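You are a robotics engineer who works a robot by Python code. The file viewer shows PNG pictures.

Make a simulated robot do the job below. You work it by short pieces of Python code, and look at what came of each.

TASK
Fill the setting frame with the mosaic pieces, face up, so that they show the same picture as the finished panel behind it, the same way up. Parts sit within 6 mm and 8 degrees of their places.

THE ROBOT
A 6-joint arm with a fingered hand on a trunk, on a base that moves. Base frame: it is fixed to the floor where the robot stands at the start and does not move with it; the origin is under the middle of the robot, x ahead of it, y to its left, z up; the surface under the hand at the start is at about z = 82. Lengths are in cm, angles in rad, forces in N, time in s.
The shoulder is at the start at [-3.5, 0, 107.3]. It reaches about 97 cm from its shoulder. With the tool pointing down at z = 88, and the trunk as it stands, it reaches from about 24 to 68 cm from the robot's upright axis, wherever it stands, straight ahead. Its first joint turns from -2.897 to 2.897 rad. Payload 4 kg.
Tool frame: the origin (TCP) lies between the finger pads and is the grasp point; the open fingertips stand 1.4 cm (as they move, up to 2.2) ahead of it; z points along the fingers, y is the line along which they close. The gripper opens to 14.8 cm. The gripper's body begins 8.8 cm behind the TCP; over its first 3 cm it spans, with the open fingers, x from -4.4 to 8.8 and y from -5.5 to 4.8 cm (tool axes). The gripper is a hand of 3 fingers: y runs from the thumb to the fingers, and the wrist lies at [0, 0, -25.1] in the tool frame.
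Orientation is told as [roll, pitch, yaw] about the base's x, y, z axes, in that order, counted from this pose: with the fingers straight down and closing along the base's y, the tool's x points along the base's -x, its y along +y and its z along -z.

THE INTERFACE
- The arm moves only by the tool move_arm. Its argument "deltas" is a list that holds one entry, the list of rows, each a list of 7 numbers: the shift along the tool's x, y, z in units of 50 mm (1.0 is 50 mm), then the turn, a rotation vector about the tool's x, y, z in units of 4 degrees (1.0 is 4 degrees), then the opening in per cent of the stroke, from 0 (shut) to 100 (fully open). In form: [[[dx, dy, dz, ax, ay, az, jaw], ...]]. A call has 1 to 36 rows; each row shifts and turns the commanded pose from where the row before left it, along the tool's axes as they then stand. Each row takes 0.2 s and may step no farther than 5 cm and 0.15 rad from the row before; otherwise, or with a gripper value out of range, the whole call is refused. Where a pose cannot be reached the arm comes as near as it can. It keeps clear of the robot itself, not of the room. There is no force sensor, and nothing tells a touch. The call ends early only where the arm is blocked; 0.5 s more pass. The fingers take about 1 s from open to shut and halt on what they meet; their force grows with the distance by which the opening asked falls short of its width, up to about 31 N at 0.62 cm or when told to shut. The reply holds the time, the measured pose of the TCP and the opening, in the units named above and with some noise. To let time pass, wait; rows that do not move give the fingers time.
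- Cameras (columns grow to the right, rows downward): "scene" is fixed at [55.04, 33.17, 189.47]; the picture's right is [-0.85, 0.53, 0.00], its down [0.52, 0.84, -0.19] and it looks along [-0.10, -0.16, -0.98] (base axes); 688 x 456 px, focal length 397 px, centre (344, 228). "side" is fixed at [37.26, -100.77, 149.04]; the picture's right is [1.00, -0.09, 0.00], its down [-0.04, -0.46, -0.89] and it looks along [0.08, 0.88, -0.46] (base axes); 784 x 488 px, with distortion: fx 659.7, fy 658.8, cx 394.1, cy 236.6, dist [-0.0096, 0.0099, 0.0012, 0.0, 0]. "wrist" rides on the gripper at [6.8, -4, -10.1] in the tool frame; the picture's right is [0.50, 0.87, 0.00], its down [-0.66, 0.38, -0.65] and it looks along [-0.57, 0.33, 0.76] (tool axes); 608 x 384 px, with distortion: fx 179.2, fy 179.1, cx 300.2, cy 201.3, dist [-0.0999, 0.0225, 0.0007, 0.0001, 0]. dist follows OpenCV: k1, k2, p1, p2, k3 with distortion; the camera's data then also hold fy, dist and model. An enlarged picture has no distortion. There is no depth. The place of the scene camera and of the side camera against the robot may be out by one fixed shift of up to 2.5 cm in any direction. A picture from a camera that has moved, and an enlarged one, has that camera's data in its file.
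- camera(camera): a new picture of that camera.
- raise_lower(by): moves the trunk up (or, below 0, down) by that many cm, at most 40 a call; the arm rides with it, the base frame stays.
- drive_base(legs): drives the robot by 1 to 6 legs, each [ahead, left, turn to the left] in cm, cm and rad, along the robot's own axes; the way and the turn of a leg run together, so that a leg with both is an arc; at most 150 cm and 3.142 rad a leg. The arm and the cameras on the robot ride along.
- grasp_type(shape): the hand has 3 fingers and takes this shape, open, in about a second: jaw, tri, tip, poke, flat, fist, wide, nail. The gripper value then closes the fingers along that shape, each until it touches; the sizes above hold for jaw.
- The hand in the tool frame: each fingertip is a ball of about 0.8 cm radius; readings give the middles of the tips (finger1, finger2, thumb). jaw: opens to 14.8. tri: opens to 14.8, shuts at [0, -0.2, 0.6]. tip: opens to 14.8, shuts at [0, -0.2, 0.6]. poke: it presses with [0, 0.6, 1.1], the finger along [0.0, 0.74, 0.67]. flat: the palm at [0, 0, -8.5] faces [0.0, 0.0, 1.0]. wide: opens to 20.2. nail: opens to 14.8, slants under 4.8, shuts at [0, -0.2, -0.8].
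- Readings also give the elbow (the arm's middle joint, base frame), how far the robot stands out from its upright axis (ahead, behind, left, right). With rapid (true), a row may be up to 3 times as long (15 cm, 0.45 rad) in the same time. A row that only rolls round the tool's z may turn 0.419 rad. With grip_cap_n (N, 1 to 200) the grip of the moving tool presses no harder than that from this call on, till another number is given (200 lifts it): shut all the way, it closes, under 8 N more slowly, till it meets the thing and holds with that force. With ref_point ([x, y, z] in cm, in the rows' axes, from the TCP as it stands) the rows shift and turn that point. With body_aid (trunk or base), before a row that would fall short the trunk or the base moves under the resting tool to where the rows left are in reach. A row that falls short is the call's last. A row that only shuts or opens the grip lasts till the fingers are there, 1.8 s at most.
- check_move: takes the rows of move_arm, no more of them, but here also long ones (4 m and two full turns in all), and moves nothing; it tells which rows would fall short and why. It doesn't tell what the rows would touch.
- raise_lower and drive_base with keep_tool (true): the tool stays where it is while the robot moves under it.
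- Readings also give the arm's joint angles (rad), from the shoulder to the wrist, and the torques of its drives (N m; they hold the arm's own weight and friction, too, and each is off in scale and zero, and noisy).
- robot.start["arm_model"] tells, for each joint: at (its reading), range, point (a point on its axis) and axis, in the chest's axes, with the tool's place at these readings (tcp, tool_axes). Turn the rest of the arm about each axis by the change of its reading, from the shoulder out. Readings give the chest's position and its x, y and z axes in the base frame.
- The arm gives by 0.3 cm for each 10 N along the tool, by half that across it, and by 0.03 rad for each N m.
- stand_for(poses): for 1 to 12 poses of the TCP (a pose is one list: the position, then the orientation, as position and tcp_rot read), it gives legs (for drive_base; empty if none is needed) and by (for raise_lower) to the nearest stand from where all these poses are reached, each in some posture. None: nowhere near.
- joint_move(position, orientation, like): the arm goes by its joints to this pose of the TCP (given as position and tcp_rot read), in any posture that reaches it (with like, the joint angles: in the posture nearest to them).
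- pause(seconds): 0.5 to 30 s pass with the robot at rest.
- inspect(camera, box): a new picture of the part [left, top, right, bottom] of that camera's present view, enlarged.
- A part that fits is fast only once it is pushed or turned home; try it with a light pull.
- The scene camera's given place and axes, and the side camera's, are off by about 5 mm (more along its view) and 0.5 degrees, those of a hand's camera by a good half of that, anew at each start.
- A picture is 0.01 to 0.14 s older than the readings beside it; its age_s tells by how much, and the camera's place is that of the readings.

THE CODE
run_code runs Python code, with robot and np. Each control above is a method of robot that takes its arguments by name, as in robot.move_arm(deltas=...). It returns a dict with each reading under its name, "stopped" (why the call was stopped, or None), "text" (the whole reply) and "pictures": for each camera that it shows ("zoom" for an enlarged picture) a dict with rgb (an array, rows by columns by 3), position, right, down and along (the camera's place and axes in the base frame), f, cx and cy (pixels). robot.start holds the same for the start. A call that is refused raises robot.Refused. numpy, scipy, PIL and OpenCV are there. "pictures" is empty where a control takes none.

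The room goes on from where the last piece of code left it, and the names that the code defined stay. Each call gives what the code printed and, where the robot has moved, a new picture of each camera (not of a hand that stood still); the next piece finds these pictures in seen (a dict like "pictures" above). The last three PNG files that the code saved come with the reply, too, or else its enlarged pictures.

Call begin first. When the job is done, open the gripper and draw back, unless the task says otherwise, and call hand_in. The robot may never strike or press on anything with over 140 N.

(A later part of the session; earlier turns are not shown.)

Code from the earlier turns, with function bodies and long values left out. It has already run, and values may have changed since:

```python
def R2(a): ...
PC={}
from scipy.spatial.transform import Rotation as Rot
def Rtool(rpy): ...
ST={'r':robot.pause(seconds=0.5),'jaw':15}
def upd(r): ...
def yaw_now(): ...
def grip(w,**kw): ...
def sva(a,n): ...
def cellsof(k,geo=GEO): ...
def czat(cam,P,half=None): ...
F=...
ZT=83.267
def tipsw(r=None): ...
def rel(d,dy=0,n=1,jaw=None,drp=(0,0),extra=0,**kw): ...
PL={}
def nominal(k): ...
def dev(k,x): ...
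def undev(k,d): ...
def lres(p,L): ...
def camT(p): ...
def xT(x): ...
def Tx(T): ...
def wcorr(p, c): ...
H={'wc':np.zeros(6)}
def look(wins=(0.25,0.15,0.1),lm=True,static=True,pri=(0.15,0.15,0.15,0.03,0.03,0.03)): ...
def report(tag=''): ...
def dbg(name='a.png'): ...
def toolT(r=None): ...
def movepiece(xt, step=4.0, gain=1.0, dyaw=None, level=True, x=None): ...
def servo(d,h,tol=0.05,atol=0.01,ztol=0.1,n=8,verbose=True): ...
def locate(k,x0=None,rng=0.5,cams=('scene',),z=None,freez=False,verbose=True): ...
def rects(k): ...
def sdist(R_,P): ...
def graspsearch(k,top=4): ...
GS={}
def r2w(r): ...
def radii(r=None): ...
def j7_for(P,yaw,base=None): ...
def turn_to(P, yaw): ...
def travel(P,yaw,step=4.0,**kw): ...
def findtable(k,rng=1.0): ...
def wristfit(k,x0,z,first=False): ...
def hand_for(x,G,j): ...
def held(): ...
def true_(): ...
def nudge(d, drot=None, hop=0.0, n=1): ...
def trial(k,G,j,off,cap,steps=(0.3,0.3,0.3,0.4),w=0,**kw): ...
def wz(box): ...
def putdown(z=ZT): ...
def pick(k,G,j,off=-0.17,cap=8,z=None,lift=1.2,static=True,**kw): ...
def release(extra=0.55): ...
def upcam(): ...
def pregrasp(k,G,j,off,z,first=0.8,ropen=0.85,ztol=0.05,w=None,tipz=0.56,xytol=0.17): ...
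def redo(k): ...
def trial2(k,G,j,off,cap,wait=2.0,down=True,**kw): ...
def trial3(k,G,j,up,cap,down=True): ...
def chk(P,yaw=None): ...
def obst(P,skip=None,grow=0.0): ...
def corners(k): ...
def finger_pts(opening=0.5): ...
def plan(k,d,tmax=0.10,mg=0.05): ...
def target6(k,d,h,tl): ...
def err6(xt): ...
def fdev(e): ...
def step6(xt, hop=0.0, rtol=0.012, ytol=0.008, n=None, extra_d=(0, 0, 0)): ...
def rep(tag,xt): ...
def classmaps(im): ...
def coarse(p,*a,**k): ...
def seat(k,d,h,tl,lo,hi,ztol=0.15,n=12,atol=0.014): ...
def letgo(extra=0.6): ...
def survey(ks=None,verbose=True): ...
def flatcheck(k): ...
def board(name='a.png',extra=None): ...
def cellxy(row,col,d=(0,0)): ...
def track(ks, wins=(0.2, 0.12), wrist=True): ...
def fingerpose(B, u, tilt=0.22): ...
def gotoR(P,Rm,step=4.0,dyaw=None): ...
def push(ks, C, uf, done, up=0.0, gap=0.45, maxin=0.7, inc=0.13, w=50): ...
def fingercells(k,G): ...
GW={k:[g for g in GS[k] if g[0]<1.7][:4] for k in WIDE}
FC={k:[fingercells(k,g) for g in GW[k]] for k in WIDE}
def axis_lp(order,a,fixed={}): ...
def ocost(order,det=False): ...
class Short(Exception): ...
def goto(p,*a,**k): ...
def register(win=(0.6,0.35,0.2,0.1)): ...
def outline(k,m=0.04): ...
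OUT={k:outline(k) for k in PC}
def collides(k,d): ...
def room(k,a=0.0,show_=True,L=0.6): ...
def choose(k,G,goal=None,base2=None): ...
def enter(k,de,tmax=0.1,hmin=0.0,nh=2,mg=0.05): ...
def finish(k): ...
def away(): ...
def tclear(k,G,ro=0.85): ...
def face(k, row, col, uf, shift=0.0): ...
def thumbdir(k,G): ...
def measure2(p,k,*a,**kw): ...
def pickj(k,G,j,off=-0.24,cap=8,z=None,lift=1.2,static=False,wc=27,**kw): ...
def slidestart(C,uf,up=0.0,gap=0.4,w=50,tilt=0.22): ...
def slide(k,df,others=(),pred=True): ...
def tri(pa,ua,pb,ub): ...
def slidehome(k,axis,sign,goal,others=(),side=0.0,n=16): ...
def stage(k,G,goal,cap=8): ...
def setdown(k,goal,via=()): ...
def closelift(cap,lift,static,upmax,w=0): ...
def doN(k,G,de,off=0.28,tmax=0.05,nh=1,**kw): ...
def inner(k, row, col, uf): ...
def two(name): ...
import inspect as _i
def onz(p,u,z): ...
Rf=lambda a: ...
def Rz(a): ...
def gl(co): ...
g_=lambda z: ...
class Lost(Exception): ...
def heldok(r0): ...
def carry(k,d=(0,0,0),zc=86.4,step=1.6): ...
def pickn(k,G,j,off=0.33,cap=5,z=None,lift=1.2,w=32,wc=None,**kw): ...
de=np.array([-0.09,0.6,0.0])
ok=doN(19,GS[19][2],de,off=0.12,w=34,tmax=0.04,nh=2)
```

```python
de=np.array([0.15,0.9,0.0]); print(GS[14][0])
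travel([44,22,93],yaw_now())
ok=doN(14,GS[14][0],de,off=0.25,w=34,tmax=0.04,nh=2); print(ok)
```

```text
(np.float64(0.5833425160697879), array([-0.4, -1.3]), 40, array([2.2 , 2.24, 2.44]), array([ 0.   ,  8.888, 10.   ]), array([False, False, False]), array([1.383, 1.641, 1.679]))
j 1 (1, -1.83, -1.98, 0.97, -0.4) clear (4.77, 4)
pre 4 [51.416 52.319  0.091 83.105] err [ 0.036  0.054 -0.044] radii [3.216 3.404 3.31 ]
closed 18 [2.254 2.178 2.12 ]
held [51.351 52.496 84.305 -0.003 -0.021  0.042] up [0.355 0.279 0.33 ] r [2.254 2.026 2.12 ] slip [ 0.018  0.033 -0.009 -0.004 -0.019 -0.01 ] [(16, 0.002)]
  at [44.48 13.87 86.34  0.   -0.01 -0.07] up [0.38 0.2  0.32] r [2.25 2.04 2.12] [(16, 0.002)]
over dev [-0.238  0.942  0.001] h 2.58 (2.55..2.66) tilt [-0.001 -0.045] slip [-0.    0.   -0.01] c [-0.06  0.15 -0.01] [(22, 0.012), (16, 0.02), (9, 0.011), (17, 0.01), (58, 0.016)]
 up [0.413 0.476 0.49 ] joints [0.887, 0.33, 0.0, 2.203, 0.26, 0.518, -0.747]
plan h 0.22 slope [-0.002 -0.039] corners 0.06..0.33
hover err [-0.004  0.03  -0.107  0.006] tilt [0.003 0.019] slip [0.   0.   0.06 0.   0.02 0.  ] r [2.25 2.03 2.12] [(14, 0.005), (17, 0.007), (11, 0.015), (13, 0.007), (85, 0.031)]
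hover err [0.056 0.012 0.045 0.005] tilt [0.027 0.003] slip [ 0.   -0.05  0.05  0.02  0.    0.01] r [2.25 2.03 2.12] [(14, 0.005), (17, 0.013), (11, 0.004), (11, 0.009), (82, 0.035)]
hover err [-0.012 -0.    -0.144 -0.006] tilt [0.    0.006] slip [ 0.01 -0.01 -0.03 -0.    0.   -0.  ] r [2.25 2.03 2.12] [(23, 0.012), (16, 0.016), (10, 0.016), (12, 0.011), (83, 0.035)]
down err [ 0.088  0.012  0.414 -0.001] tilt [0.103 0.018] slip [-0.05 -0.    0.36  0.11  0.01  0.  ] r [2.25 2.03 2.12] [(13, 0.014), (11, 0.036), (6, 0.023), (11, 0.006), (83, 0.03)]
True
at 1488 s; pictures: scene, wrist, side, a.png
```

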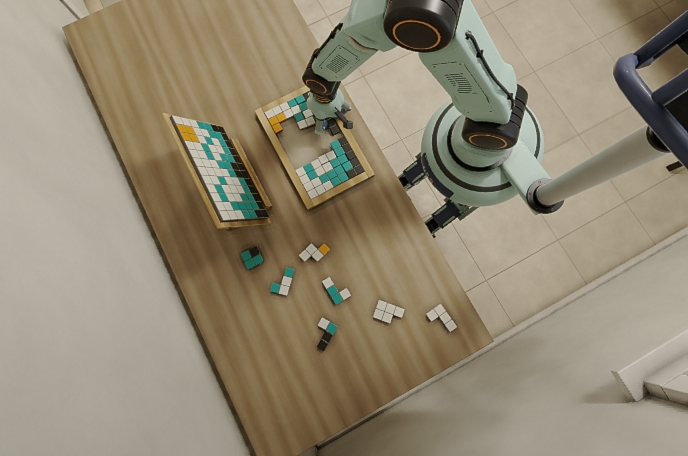

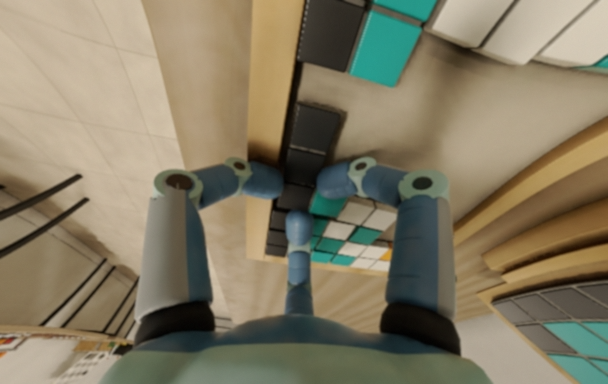

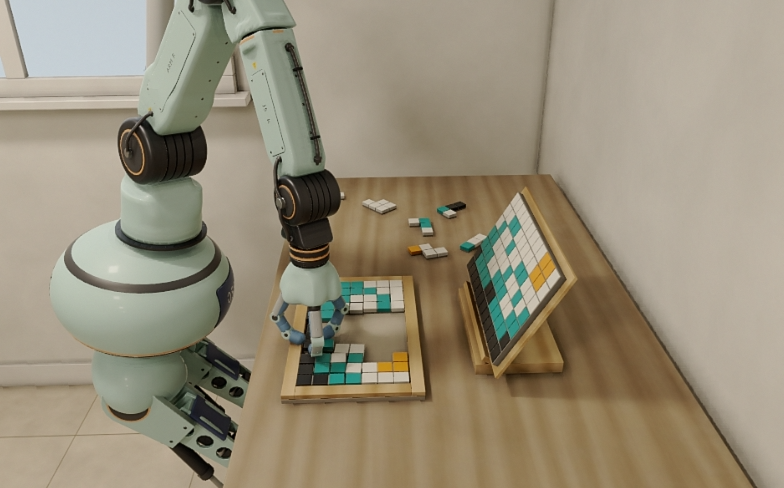

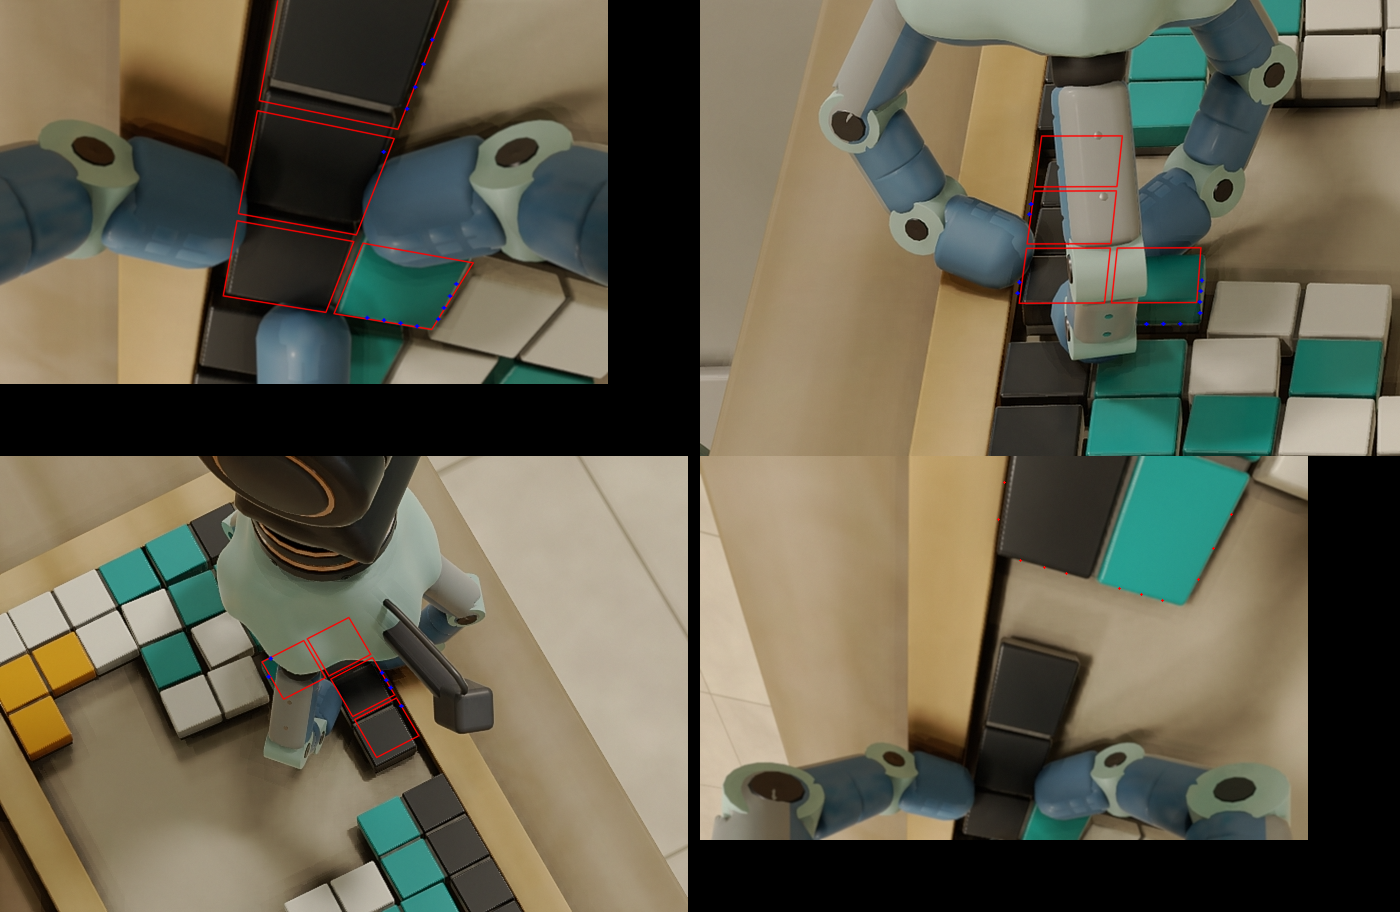

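```python
H['x']=target6(14,de,0.1,[0,0]); finish(14)
```

```text
14 dev [0.225 0.911 0.009] moved 0.08 20 0.056
1 dev [ 0.063 -0.028 -0.027] moved 0.00 42 0.023
3 dev [-0.145  0.112 -0.001] moved 0.00 40 0.005
16 dev [-0.142 -0.11  -0.   ] moved 0.02 28 0.003
9 dev [-0.065  0.104 -0.029] moved 0.00 35 0.025
5 dev [ 0.18  -0.03  -0.082] moved 0.00 53 0.015
14 flat? corners -0.10..0.27 [18, 24] [0.173 0.832 0.063]
at 1494 s; pictures: scene, wrist, side, a.png
```

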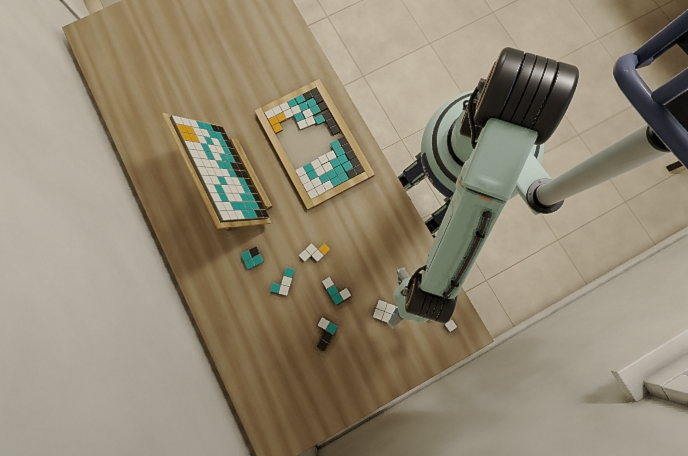

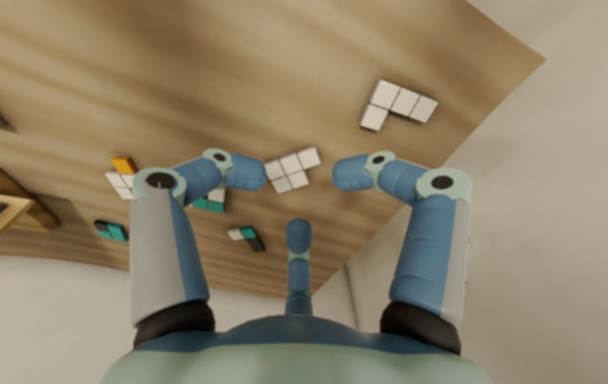

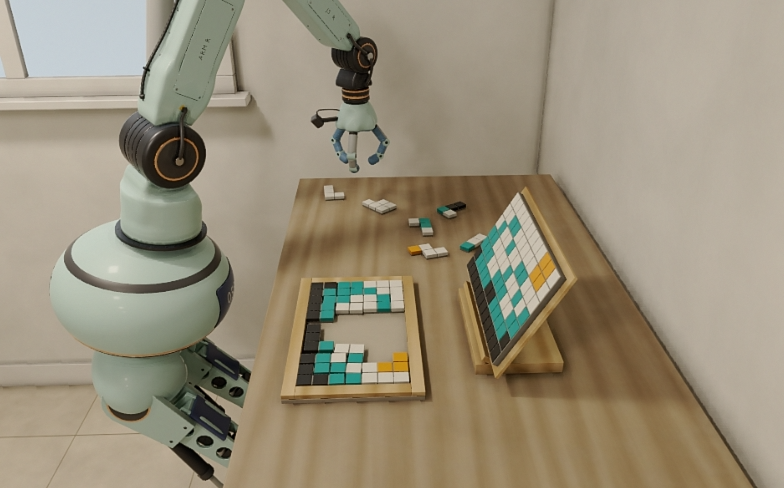

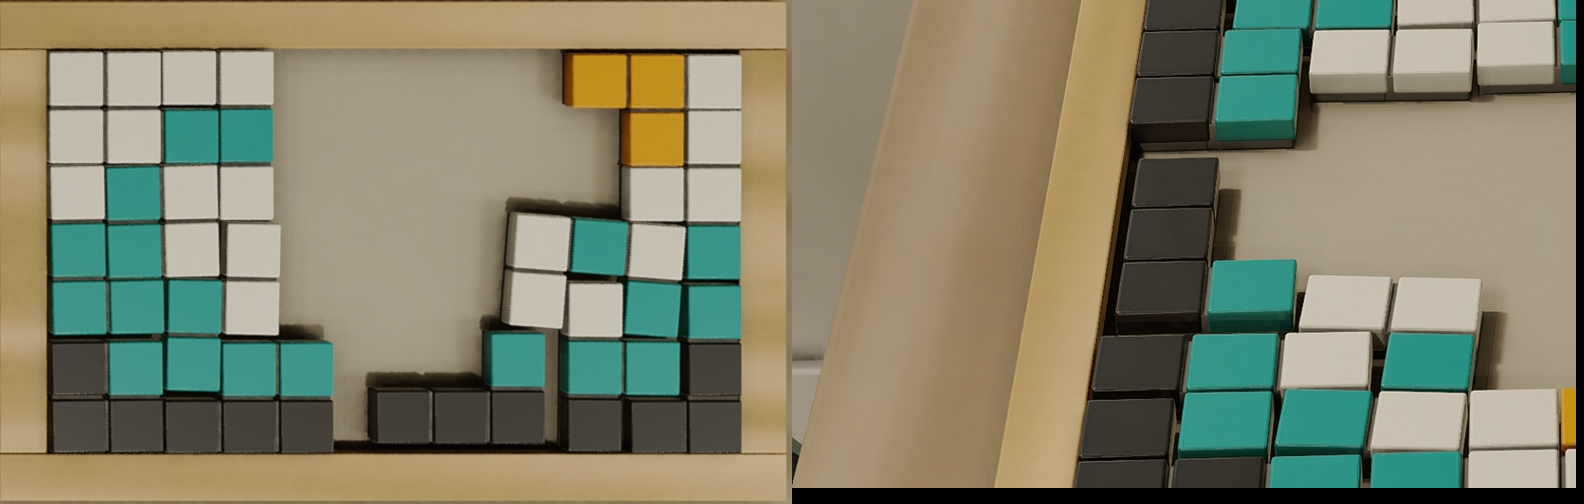

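```python
C=face(14,5,8,(0,-1),shift=-0.05)
slidestart(C,(-0.3,-1),up=0.0,gap=0.35)
for d in [(-0.15,-0.35),(-0.15,-0.3),(-0.12,-0.3),(-0.05,-0.25),(0,-0.2),(0,-0.15)]:
    slide(14,d,others=(9,),pred=d[1]<-0.22 and d!=(-0.15,-0.35))
sva(H['tp'][0]['rgb'],'b.png')
nudge([*(R2(F[2])@[0.15,0.5]),0]); rel([0,0,3.5],n=3); away(); survey([14,9,5,16]); board()
```

```text
(-0.15, -0.35) tip z 0.18 r 4.46 {14: (array([0.103, 0.742, 0.08 ]), [10, 8]), 9: (array([-0.021,  0.101, -0.021]), [27, 7])}
(-0.15, -0.3) tip z 0.08 r 4.46 {14: (array([0.01 , 0.599, 0.094]), [7, 10]), 9: (array([-0.029,  0.095, -0.019]), [29, 5])}
(-0.12, -0.3) tip z 0.13 r 4.46 {14: (array([-0.073,  0.263,  0.022]), [10, 10]), 9: (array([-0.036,  0.094, -0.018]), [28, 7])}
(-0.05, -0.25) tip z 0.08 r 4.46 {14: (array([-0.102,  0.181, -0.005]), [13, 13]), 9: (array([-0.035,  0.091, -0.015]), [28, 7])}
(0, -0.2) tip z 0.02 r 4.60 {14: (array([-0.109, -0.035,  0.008]), [10, 11]), 9: (array([-0.021,  0.027, -0.024]), [24, 9])}
(0, -0.15) tip z -0.08 r 4.63 {14: (array([-0.082, -0.078, -0.01 ]), [15, 12]), 9: (array([-0.036, -0.079, -0.034]), [23, 9])}
14 dev [ 0.097  0.043 -0.083] moved 0.22 18 0.044
9 dev [-0.059 -0.086 -0.043] moved 0.02 32 0.033
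5 dev [ 0.117 -0.126 -0.035] moved 0.11 54 0.017
16 dev [-0.142 -0.11  -0.   ] moved 0.00 28 0.003
at 1513 s; pictures: scene, wrist, side, b.png, a.png
```

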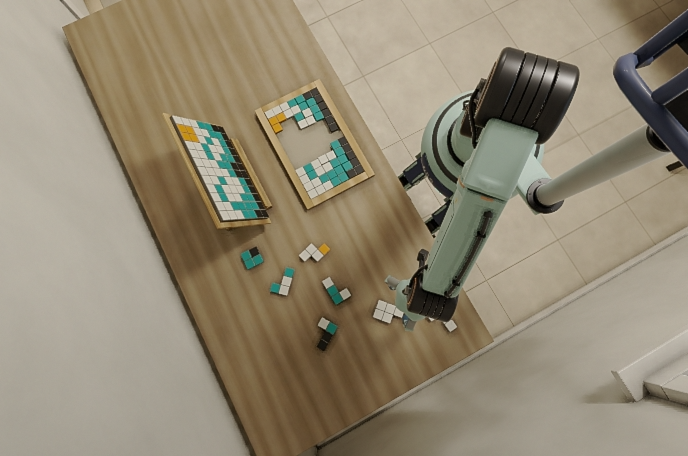

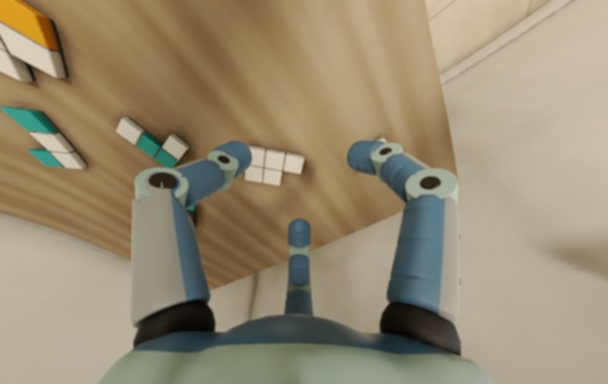

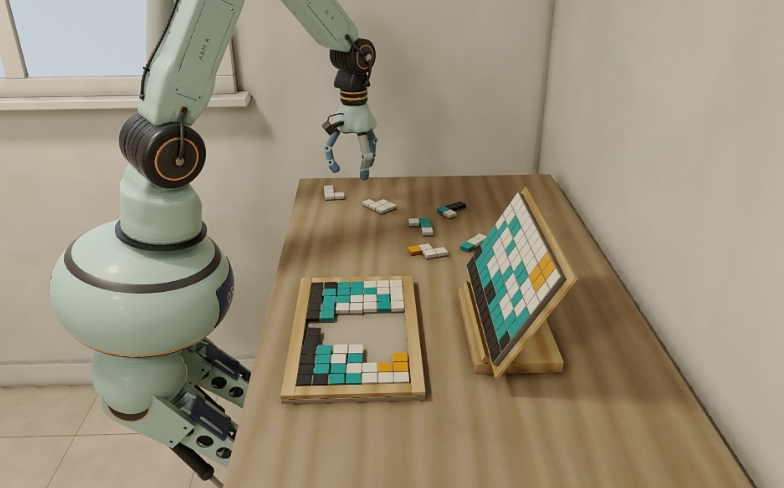

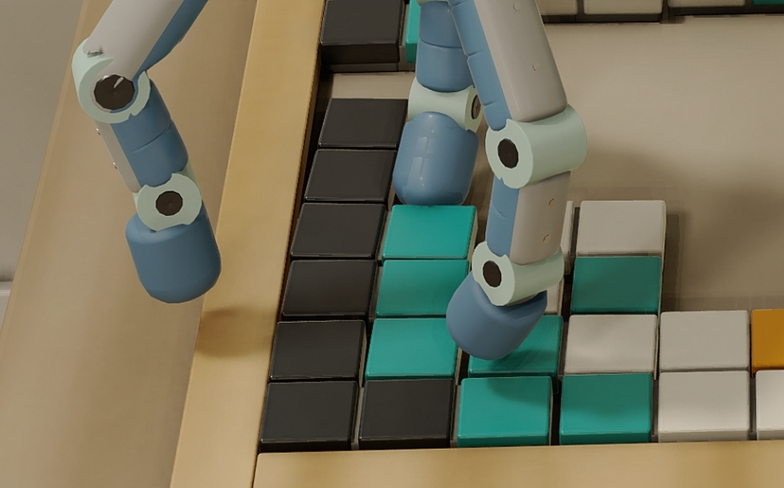

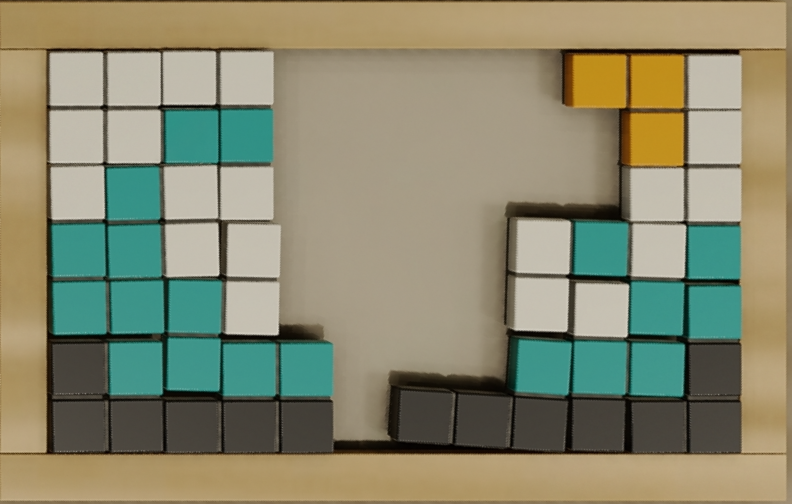

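```python
for G in GW[7][:6]: print(G, tclear(7,G), choose(7,G)[0])
print(GS[4][0],tclear(4,GS[4][0]))
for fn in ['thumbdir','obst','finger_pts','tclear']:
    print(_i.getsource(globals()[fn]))
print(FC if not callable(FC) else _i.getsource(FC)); print(cellsof(7),cellsof(4),nominal(7),nominal(4))
```

```text
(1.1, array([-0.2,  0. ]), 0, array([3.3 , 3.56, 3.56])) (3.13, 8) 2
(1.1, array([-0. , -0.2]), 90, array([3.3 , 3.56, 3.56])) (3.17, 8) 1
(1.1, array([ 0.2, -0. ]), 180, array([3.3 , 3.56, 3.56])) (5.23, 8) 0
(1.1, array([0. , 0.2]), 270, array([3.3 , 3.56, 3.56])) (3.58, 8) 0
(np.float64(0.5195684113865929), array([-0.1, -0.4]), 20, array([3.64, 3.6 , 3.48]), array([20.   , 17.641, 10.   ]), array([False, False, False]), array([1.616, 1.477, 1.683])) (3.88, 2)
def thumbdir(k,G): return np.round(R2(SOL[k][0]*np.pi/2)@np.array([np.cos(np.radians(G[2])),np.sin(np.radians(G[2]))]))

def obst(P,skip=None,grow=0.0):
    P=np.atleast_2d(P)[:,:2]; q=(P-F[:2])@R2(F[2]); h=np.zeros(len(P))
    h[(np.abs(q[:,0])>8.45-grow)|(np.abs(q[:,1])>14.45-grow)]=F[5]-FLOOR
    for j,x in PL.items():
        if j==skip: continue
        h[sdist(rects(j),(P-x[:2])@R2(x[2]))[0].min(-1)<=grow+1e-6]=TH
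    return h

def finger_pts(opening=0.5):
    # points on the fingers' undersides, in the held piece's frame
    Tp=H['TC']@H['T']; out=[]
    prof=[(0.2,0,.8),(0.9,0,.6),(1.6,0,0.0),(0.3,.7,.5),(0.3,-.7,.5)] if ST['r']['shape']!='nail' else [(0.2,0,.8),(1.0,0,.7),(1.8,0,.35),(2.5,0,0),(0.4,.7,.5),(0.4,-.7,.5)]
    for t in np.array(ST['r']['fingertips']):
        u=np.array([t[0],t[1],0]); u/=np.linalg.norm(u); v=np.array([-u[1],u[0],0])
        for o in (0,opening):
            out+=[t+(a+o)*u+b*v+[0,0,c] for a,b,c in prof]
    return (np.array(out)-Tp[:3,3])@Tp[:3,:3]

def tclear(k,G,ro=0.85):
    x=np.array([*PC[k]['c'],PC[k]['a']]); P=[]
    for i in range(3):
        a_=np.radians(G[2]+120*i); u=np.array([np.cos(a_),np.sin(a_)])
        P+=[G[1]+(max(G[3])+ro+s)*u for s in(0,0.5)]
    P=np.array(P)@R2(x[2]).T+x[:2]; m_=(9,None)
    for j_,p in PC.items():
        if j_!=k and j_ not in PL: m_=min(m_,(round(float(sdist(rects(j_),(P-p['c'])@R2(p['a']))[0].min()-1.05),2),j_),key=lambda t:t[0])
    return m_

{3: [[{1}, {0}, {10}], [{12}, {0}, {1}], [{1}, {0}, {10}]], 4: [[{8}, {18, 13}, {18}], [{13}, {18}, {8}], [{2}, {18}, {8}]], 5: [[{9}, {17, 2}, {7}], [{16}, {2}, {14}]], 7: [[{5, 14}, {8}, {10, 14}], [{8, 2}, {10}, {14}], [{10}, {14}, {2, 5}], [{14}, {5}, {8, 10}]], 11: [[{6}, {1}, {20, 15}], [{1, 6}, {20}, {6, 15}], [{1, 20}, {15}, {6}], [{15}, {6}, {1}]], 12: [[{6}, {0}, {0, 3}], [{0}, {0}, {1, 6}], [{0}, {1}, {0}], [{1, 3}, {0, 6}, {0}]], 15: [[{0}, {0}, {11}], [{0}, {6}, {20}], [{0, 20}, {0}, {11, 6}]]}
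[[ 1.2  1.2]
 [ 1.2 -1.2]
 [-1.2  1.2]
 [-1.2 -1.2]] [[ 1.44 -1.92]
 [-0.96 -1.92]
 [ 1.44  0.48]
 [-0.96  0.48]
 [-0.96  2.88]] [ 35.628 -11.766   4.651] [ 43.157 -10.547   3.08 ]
at 1513 s; pictures: none, as the robot has not moved
```

```python
def clr(P):
    P=np.atleast_2d(P); q=(P-F[:2])@R2(F[2]); d=np.minimum(8.45-np.abs(q[:,0]),14.45-np.abs(q[:,1]))
    for j_,x in PL.items(): d=np.minimum(d,sdist(rects(j_),(P-x[:2])@R2(x[2]))[0].min(-1))
    return d
def spot(k,G,xs,ys,need=0.15,ro=0.85,top=4):
    Pf=[]
    for i in range(3):
        a_=np.radians(G[2]+120*i); u=np.array([np.cos(a_),np.sin(a_)]); Pf+=[G[1]+(G[3][i]-0.25+s)*u for s in (0,ro,ro+0.3)]
    Pf=np.array(Pf); o=[]
    for dx in xs:
        for dy in ys:
            x=undev(k,[dx,dy,0]); cp=clr(OUT[k]@R2(x[2]).T+x[:2]).min(); cf=clr(Pf@R2(x[2]).T+x[:2]).min()-0.85
            if cp>0.35 and cf>need: o.append((round(float(np.hypot(dx,dy)),2),round(float(dx),2),round(float(dy),2),round(float(cp),2),round(float(cf),2)))
    return sorted(o)[:top]
for i,G in enumerate(GW[7]): print(i,thumbdir(7,G),spot(7,G,np.arange(0,6,0.2),np.arange(0,4,0.2)),choose(7,G))
print(4,spot(4,GS[4][0],np.arange(-3,1.5,0.2),np.arange(-2,2.5,0.2)))
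```

```text
0 [-0. -1.] [(5.37, 4.8, 2.4, 2.42, 0.23), (5.46, 4.8, 2.6, 2.22, 0.32), (5.55, 5.0, 2.4, 2.42, 0.24), (5.56, 4.8, 2.8, 2.02, 0.32)] (2, [(0, 1.48, -0.06, -3.11, -2.22), (1, -2.71, 2.03, 1.08, 1.97), (2, -0.61, -2.16, -1.02, -0.13)])
1 [ 1. -0.] [(4.0, 3.2, 2.4, 1.12, 0.16), (4.16, 3.4, 2.4, 1.31, 0.16), (4.33, 3.6, 2.4, 1.51, 0.15)] (1, [(0, 3.05, 1.51, 1.6, 2.48), (1, -1.13, -2.68, -0.49, 0.39), (2, 0.96, -0.59, -2.59, -1.71)])
2 [0. 1.] [(2.79, 2.6, 1.0, 1.18, 0.25), (2.86, 2.6, 1.2, 1.38, 0.23), (2.95, 2.6, 1.4, 1.34, 0.21), (2.97, 2.8, 1.0, 1.18, 0.32)] (0, [(0, -1.66, 3.08, 0.03, 0.91), (1, 0.44, -1.11, -2.06, -1.18), (2, 2.53, 0.99, 2.13, 3.01)])
3 [-1.  0.] [(3.72, 3.0, 2.2, 0.99, 0.21), (3.77, 3.2, 2.0, 1.27, 0.22), (3.84, 3.0, 2.4, 0.92, 0.21), (3.85, 3.4, 1.8, 1.54, 0.23)] (0, [(0, -0.09, -1.63, -1.54, -0.65), (1, 2.01, 0.46, 2.65, -2.75), (2, -2.18, 2.56, 0.56, 1.44)])
4 [(0.0, 0.0, -0.0, 2.33, 0.21), (0.2, -0.2, -0.0, 2.13, 0.25), (0.2, 0.0, -0.2, 2.31, 0.21), (0.28, -0.2, -0.2, 2.11, 0.41)]
at 1513 s; pictures: none, as the robot has not moved
```

```python
findtable(7); c7=PC[7]['c'].copy(); a7=PC[7]['a']; u7=R2(a7)@[0,1.0]
if ST['r']['shape']!='jaw': upd(robot.grasp_type(shape='jaw'))
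grip(100,grip_cap_n=8)
Rm=Rot.from_rotvec(np.cross([*u7,0],[0,0,1])*0.11).as_matrix()@Rtool([0,0,a7]); t7=np.array(ST['r']['fingertips'])[2]
B7=np.array([*(c7-u7*(2.36+0.8+0.45)),83.25]); P7=B7-Rm@t7; print(P7,'wrist',P7-25.1*Rm[:,2],Rm[:,2])
travel([56,26,89],a7); gotoR(P7+[0,9,3],Rm,step=3); gotoR(P7+[0,3,2.4],Rm,step=1.5); print(tipsw())
sva(czat('scene',[70,7,97],70)['rgb'],'a.png'); sva(czat('side',[68,7,100],80)['rgb'],'b.png')
```

```text
[70.5   14.029 84.741] wrist [ 70.259  11.284 109.689] [ 0.01   0.109 -0.994]
[[63.726 21.972 86.862]
 [77.915 20.759 86.812]
 [69.798  9.247 85.499]]
at 1519 s; pictures: scene, wrist, side, a.png, b.png
```

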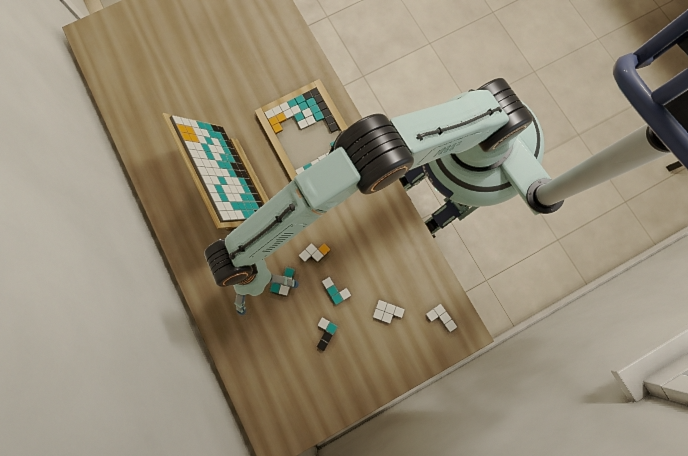

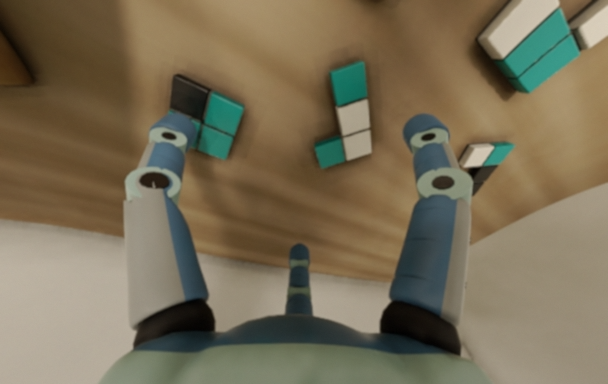

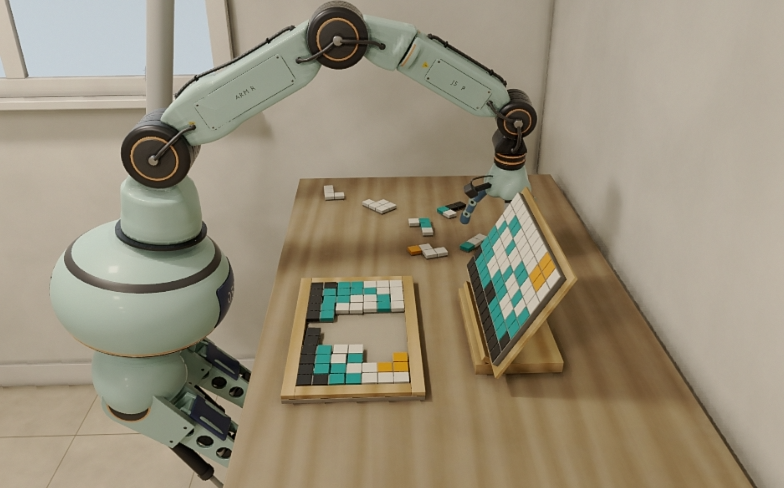

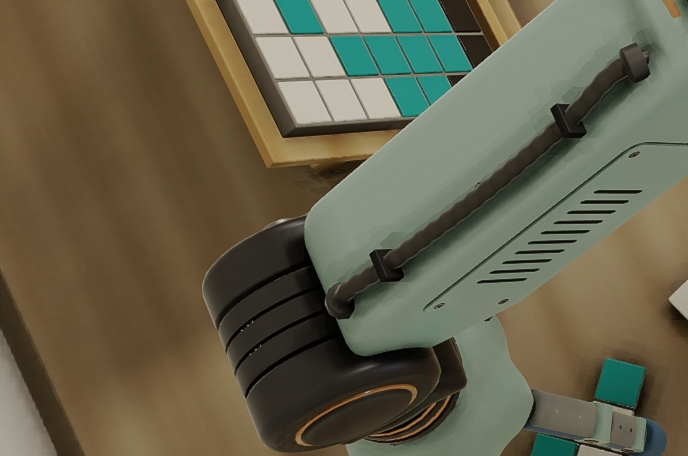

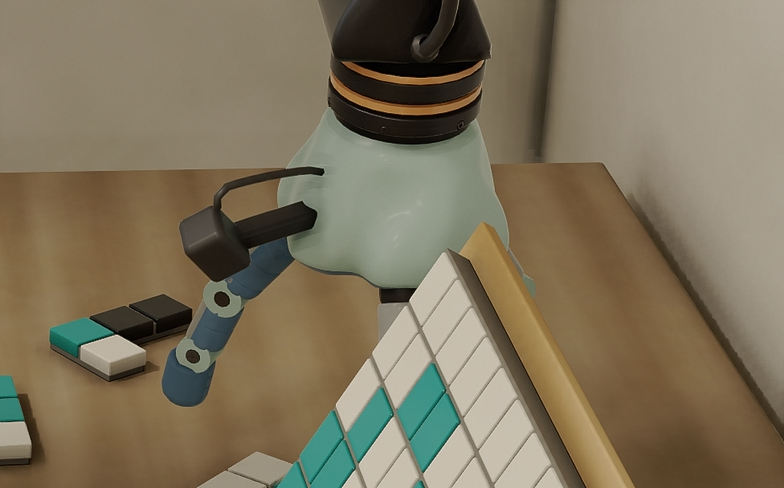

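```python
gotoR(P7+[0,0,2.4],Rm,step=1.0); gotoR(P7,Rm,step=0.8); print(tipsw())
nudge([*(u7*3.6),0],n=10); nudge([*(-u7*0.4),0]); rel([0,0.5,3],n=3); rel([-6,12,2],n=5); grip(40); away()
PC[7]['c']=c7+u7*3.1; print(findtable(7,1.2),PC[7]['c'],PC[7]['a'],tclear(7,GW[7][2]))
```

```text
[[63.576 18.432 84.722]
 [77.765 17.219 84.672]
 [69.648  5.707 83.359]]
piece 7 differs by 0.6
True [70.246 12.121] -0.07855005386777315 (3.46, 8)
at 1531 s; pictures: scene, wrist, side, 3496_zoom.png
```

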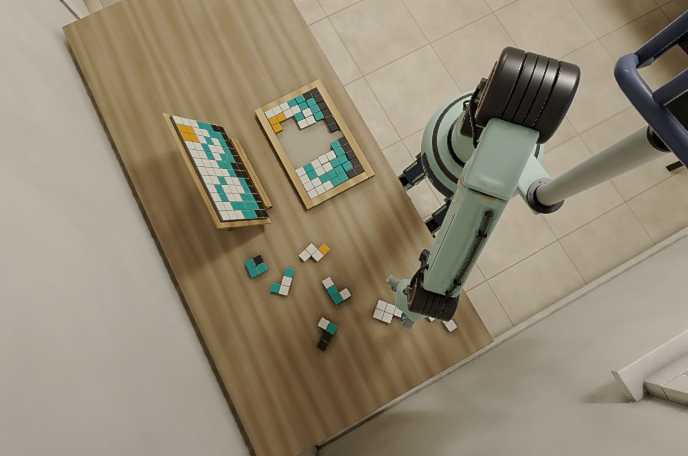

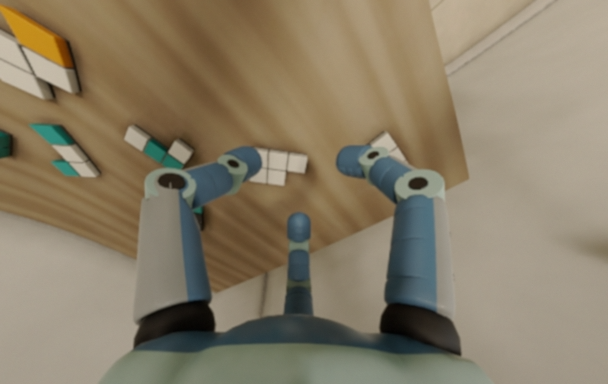

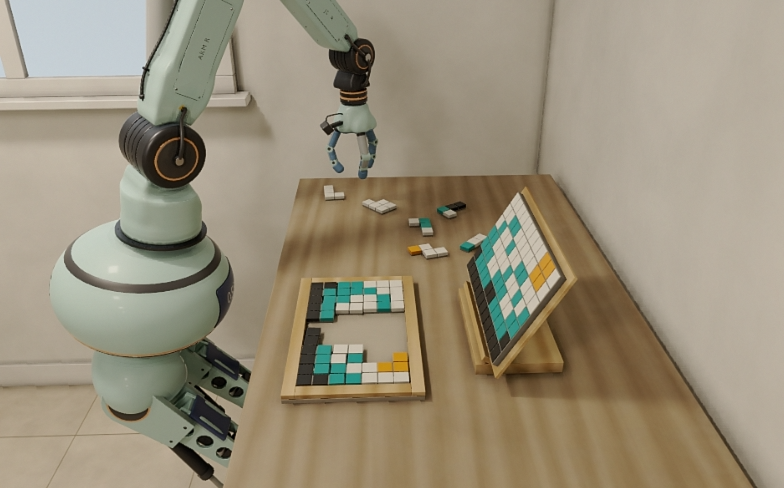

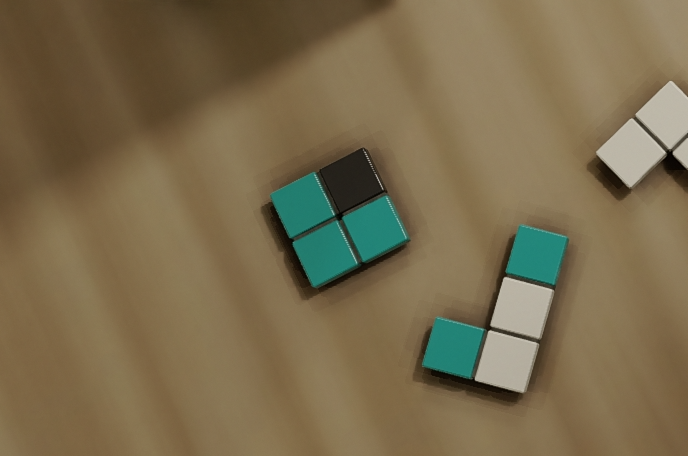

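```python
G=GW[7][2]; P_,yw_=hand_for(np.array([*PC[7]['c'],PC[7]['a']]),G,0)
travel([66,22,89],yw_)
ok=pickj(7,G,0,off=-0.24,wc=27); print(ok)
sva(H['pics'][0]['rgb'],'a.png')
if ok: r0=radii(); upd(robot.pause(seconds=3)); heldok(r0)
```

```text
blocked? 6 [0.002 0.022 0.164] [4.277 4.309 4.4  ]
False
at 1541 s; pictures: scene, wrist, side, a.png
```

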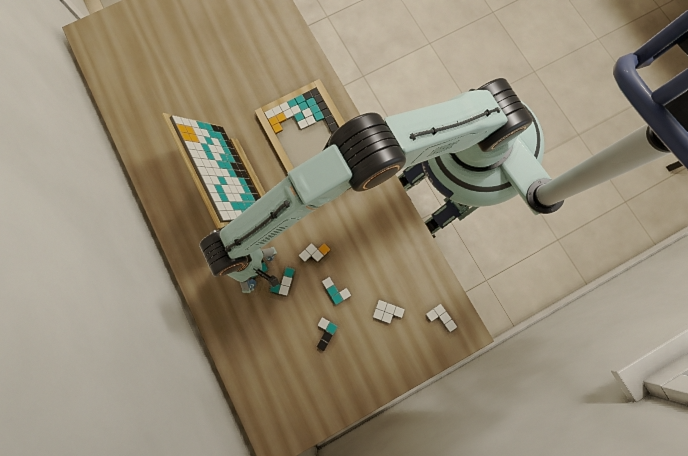

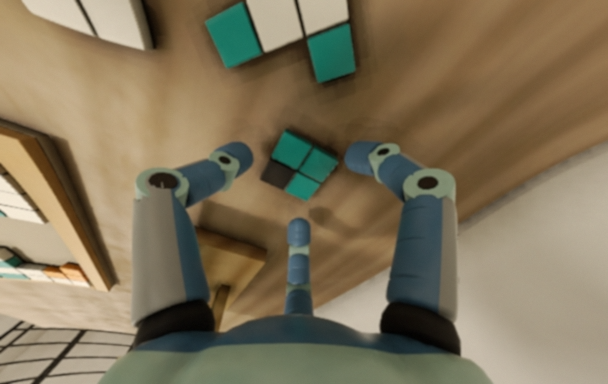

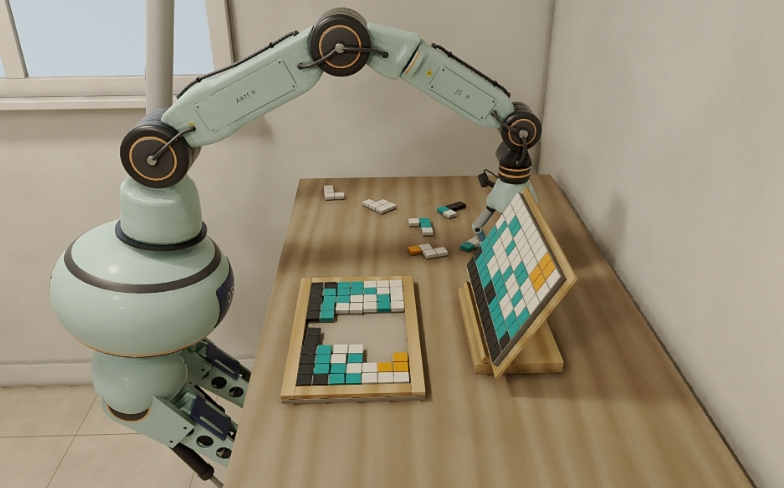

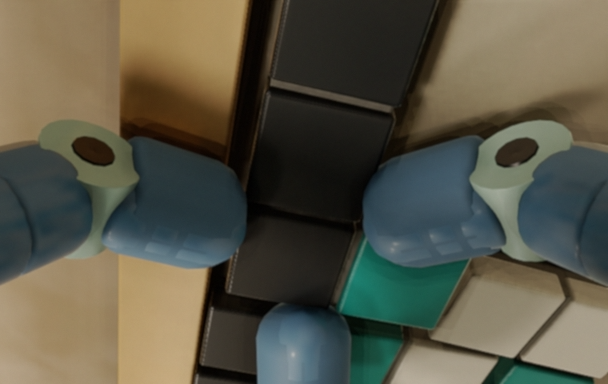

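```python
ok=pickj(7,G,0,off=-0.13,wc=27); print(ok)
sva(H['pics'][0]['rgb'],'a.png')
if ok: r0=radii(); upd(robot.pause(seconds=3)); heldok(r0)
```

```text
pre 5 [70.312 11.955 -0.078 82.969] err [-0.014 -0.008  0.048] radii [4.277 4.309 4.4  ]
held [70.445 11.867 84.143 -0.023  0.011 -0.108] up [ 0.037 -0.109 -0.133] r [3.407 3.354 3.01 ] slip [ 0.026 -0.01  -0.013 -0.003  0.007 -0.005] [(43, 0.017)]
True
  at [70.49 11.87 84.11 -0.02  0.02 -0.1 ] up [-0.08 -0.2  -0.14] r [3.5  3.24 3.01] [(43, 0.015)]
at 1553 s; pictures: scene, wrist, side, a.png
```

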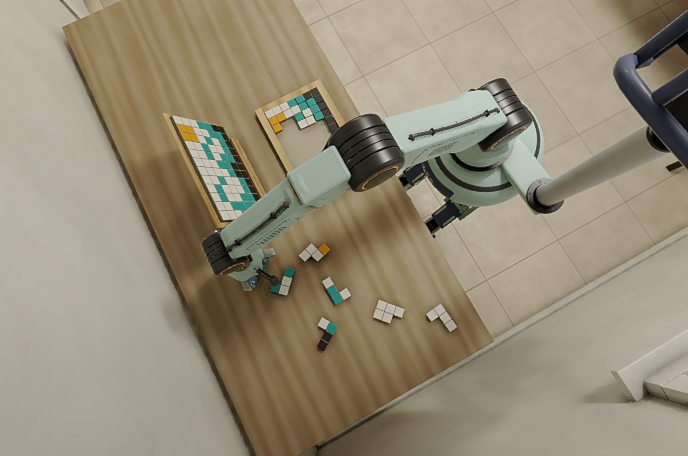

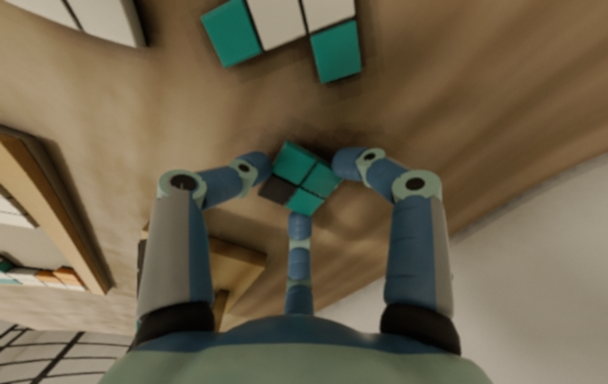

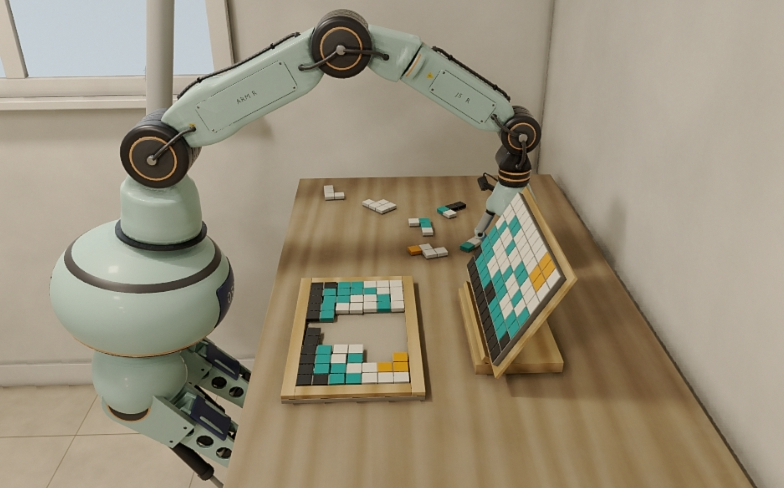

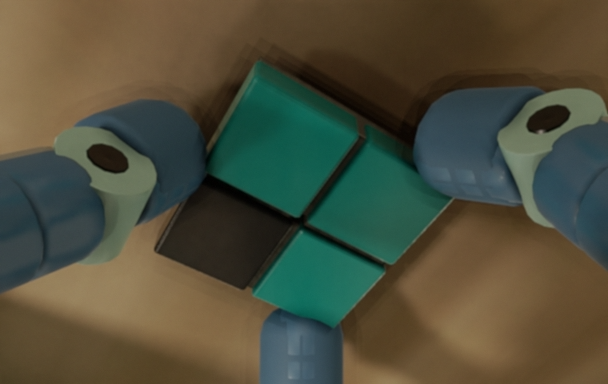

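```python
de=np.array([2.8,1.15,0.0]); carry(7,de,zc=86.1)
H['h'],H['tl']=enter(7,de,tmax=0.03,nh=0); dbg()
```

```text
at [44.19 14.08 86.19 -0.04  0.03 -1.65] up [-0.01 -0.15 -0.12] r [3.38 3.29 2.97] [(33, 0.012)]
over dev [3.004 1.262 0.001] h 2.24 (2.20..2.28) tilt [-0.027 -0.006] slip [ 0.  0. -0.] c [-0.04  0.05  0.03] [(32, 0.014), (35, 0.008), (18, 0.027), (69, 0.015), (112, 0.038)]
 up [-0.418 -0.406 -0.372] joints [0.702, 0.328, 0.0, 2.143, 0.182, 0.52, 0.756]
plan h 0.23 slope [ 0.001 -0.007] corners 0.21..0.25
hover err [ 0.031  0.082 -0.08   0.003] tilt [-0.005 -0.   ] slip [-0.01 -0.02 -0.02 -0.01 -0.    0.  ] r [3.49 3.32 2.97] [(33, 0.016), (36, 0.011), (17, 0.024), (61, 0.009), (105, 0.026)]
down err [-0.019  0.128 -0.01   0.005] tilt [-0.004 -0.001] slip [0.02 0.02 0.04 0.   0.   0.  ] r [3.49 3.32 2.97] [(32, 0.009), (36, 0.009), (12, 0.04), (35, 0.016), (115, 0.031)]
at 1566 s; pictures: scene, wrist, side, a.png
```

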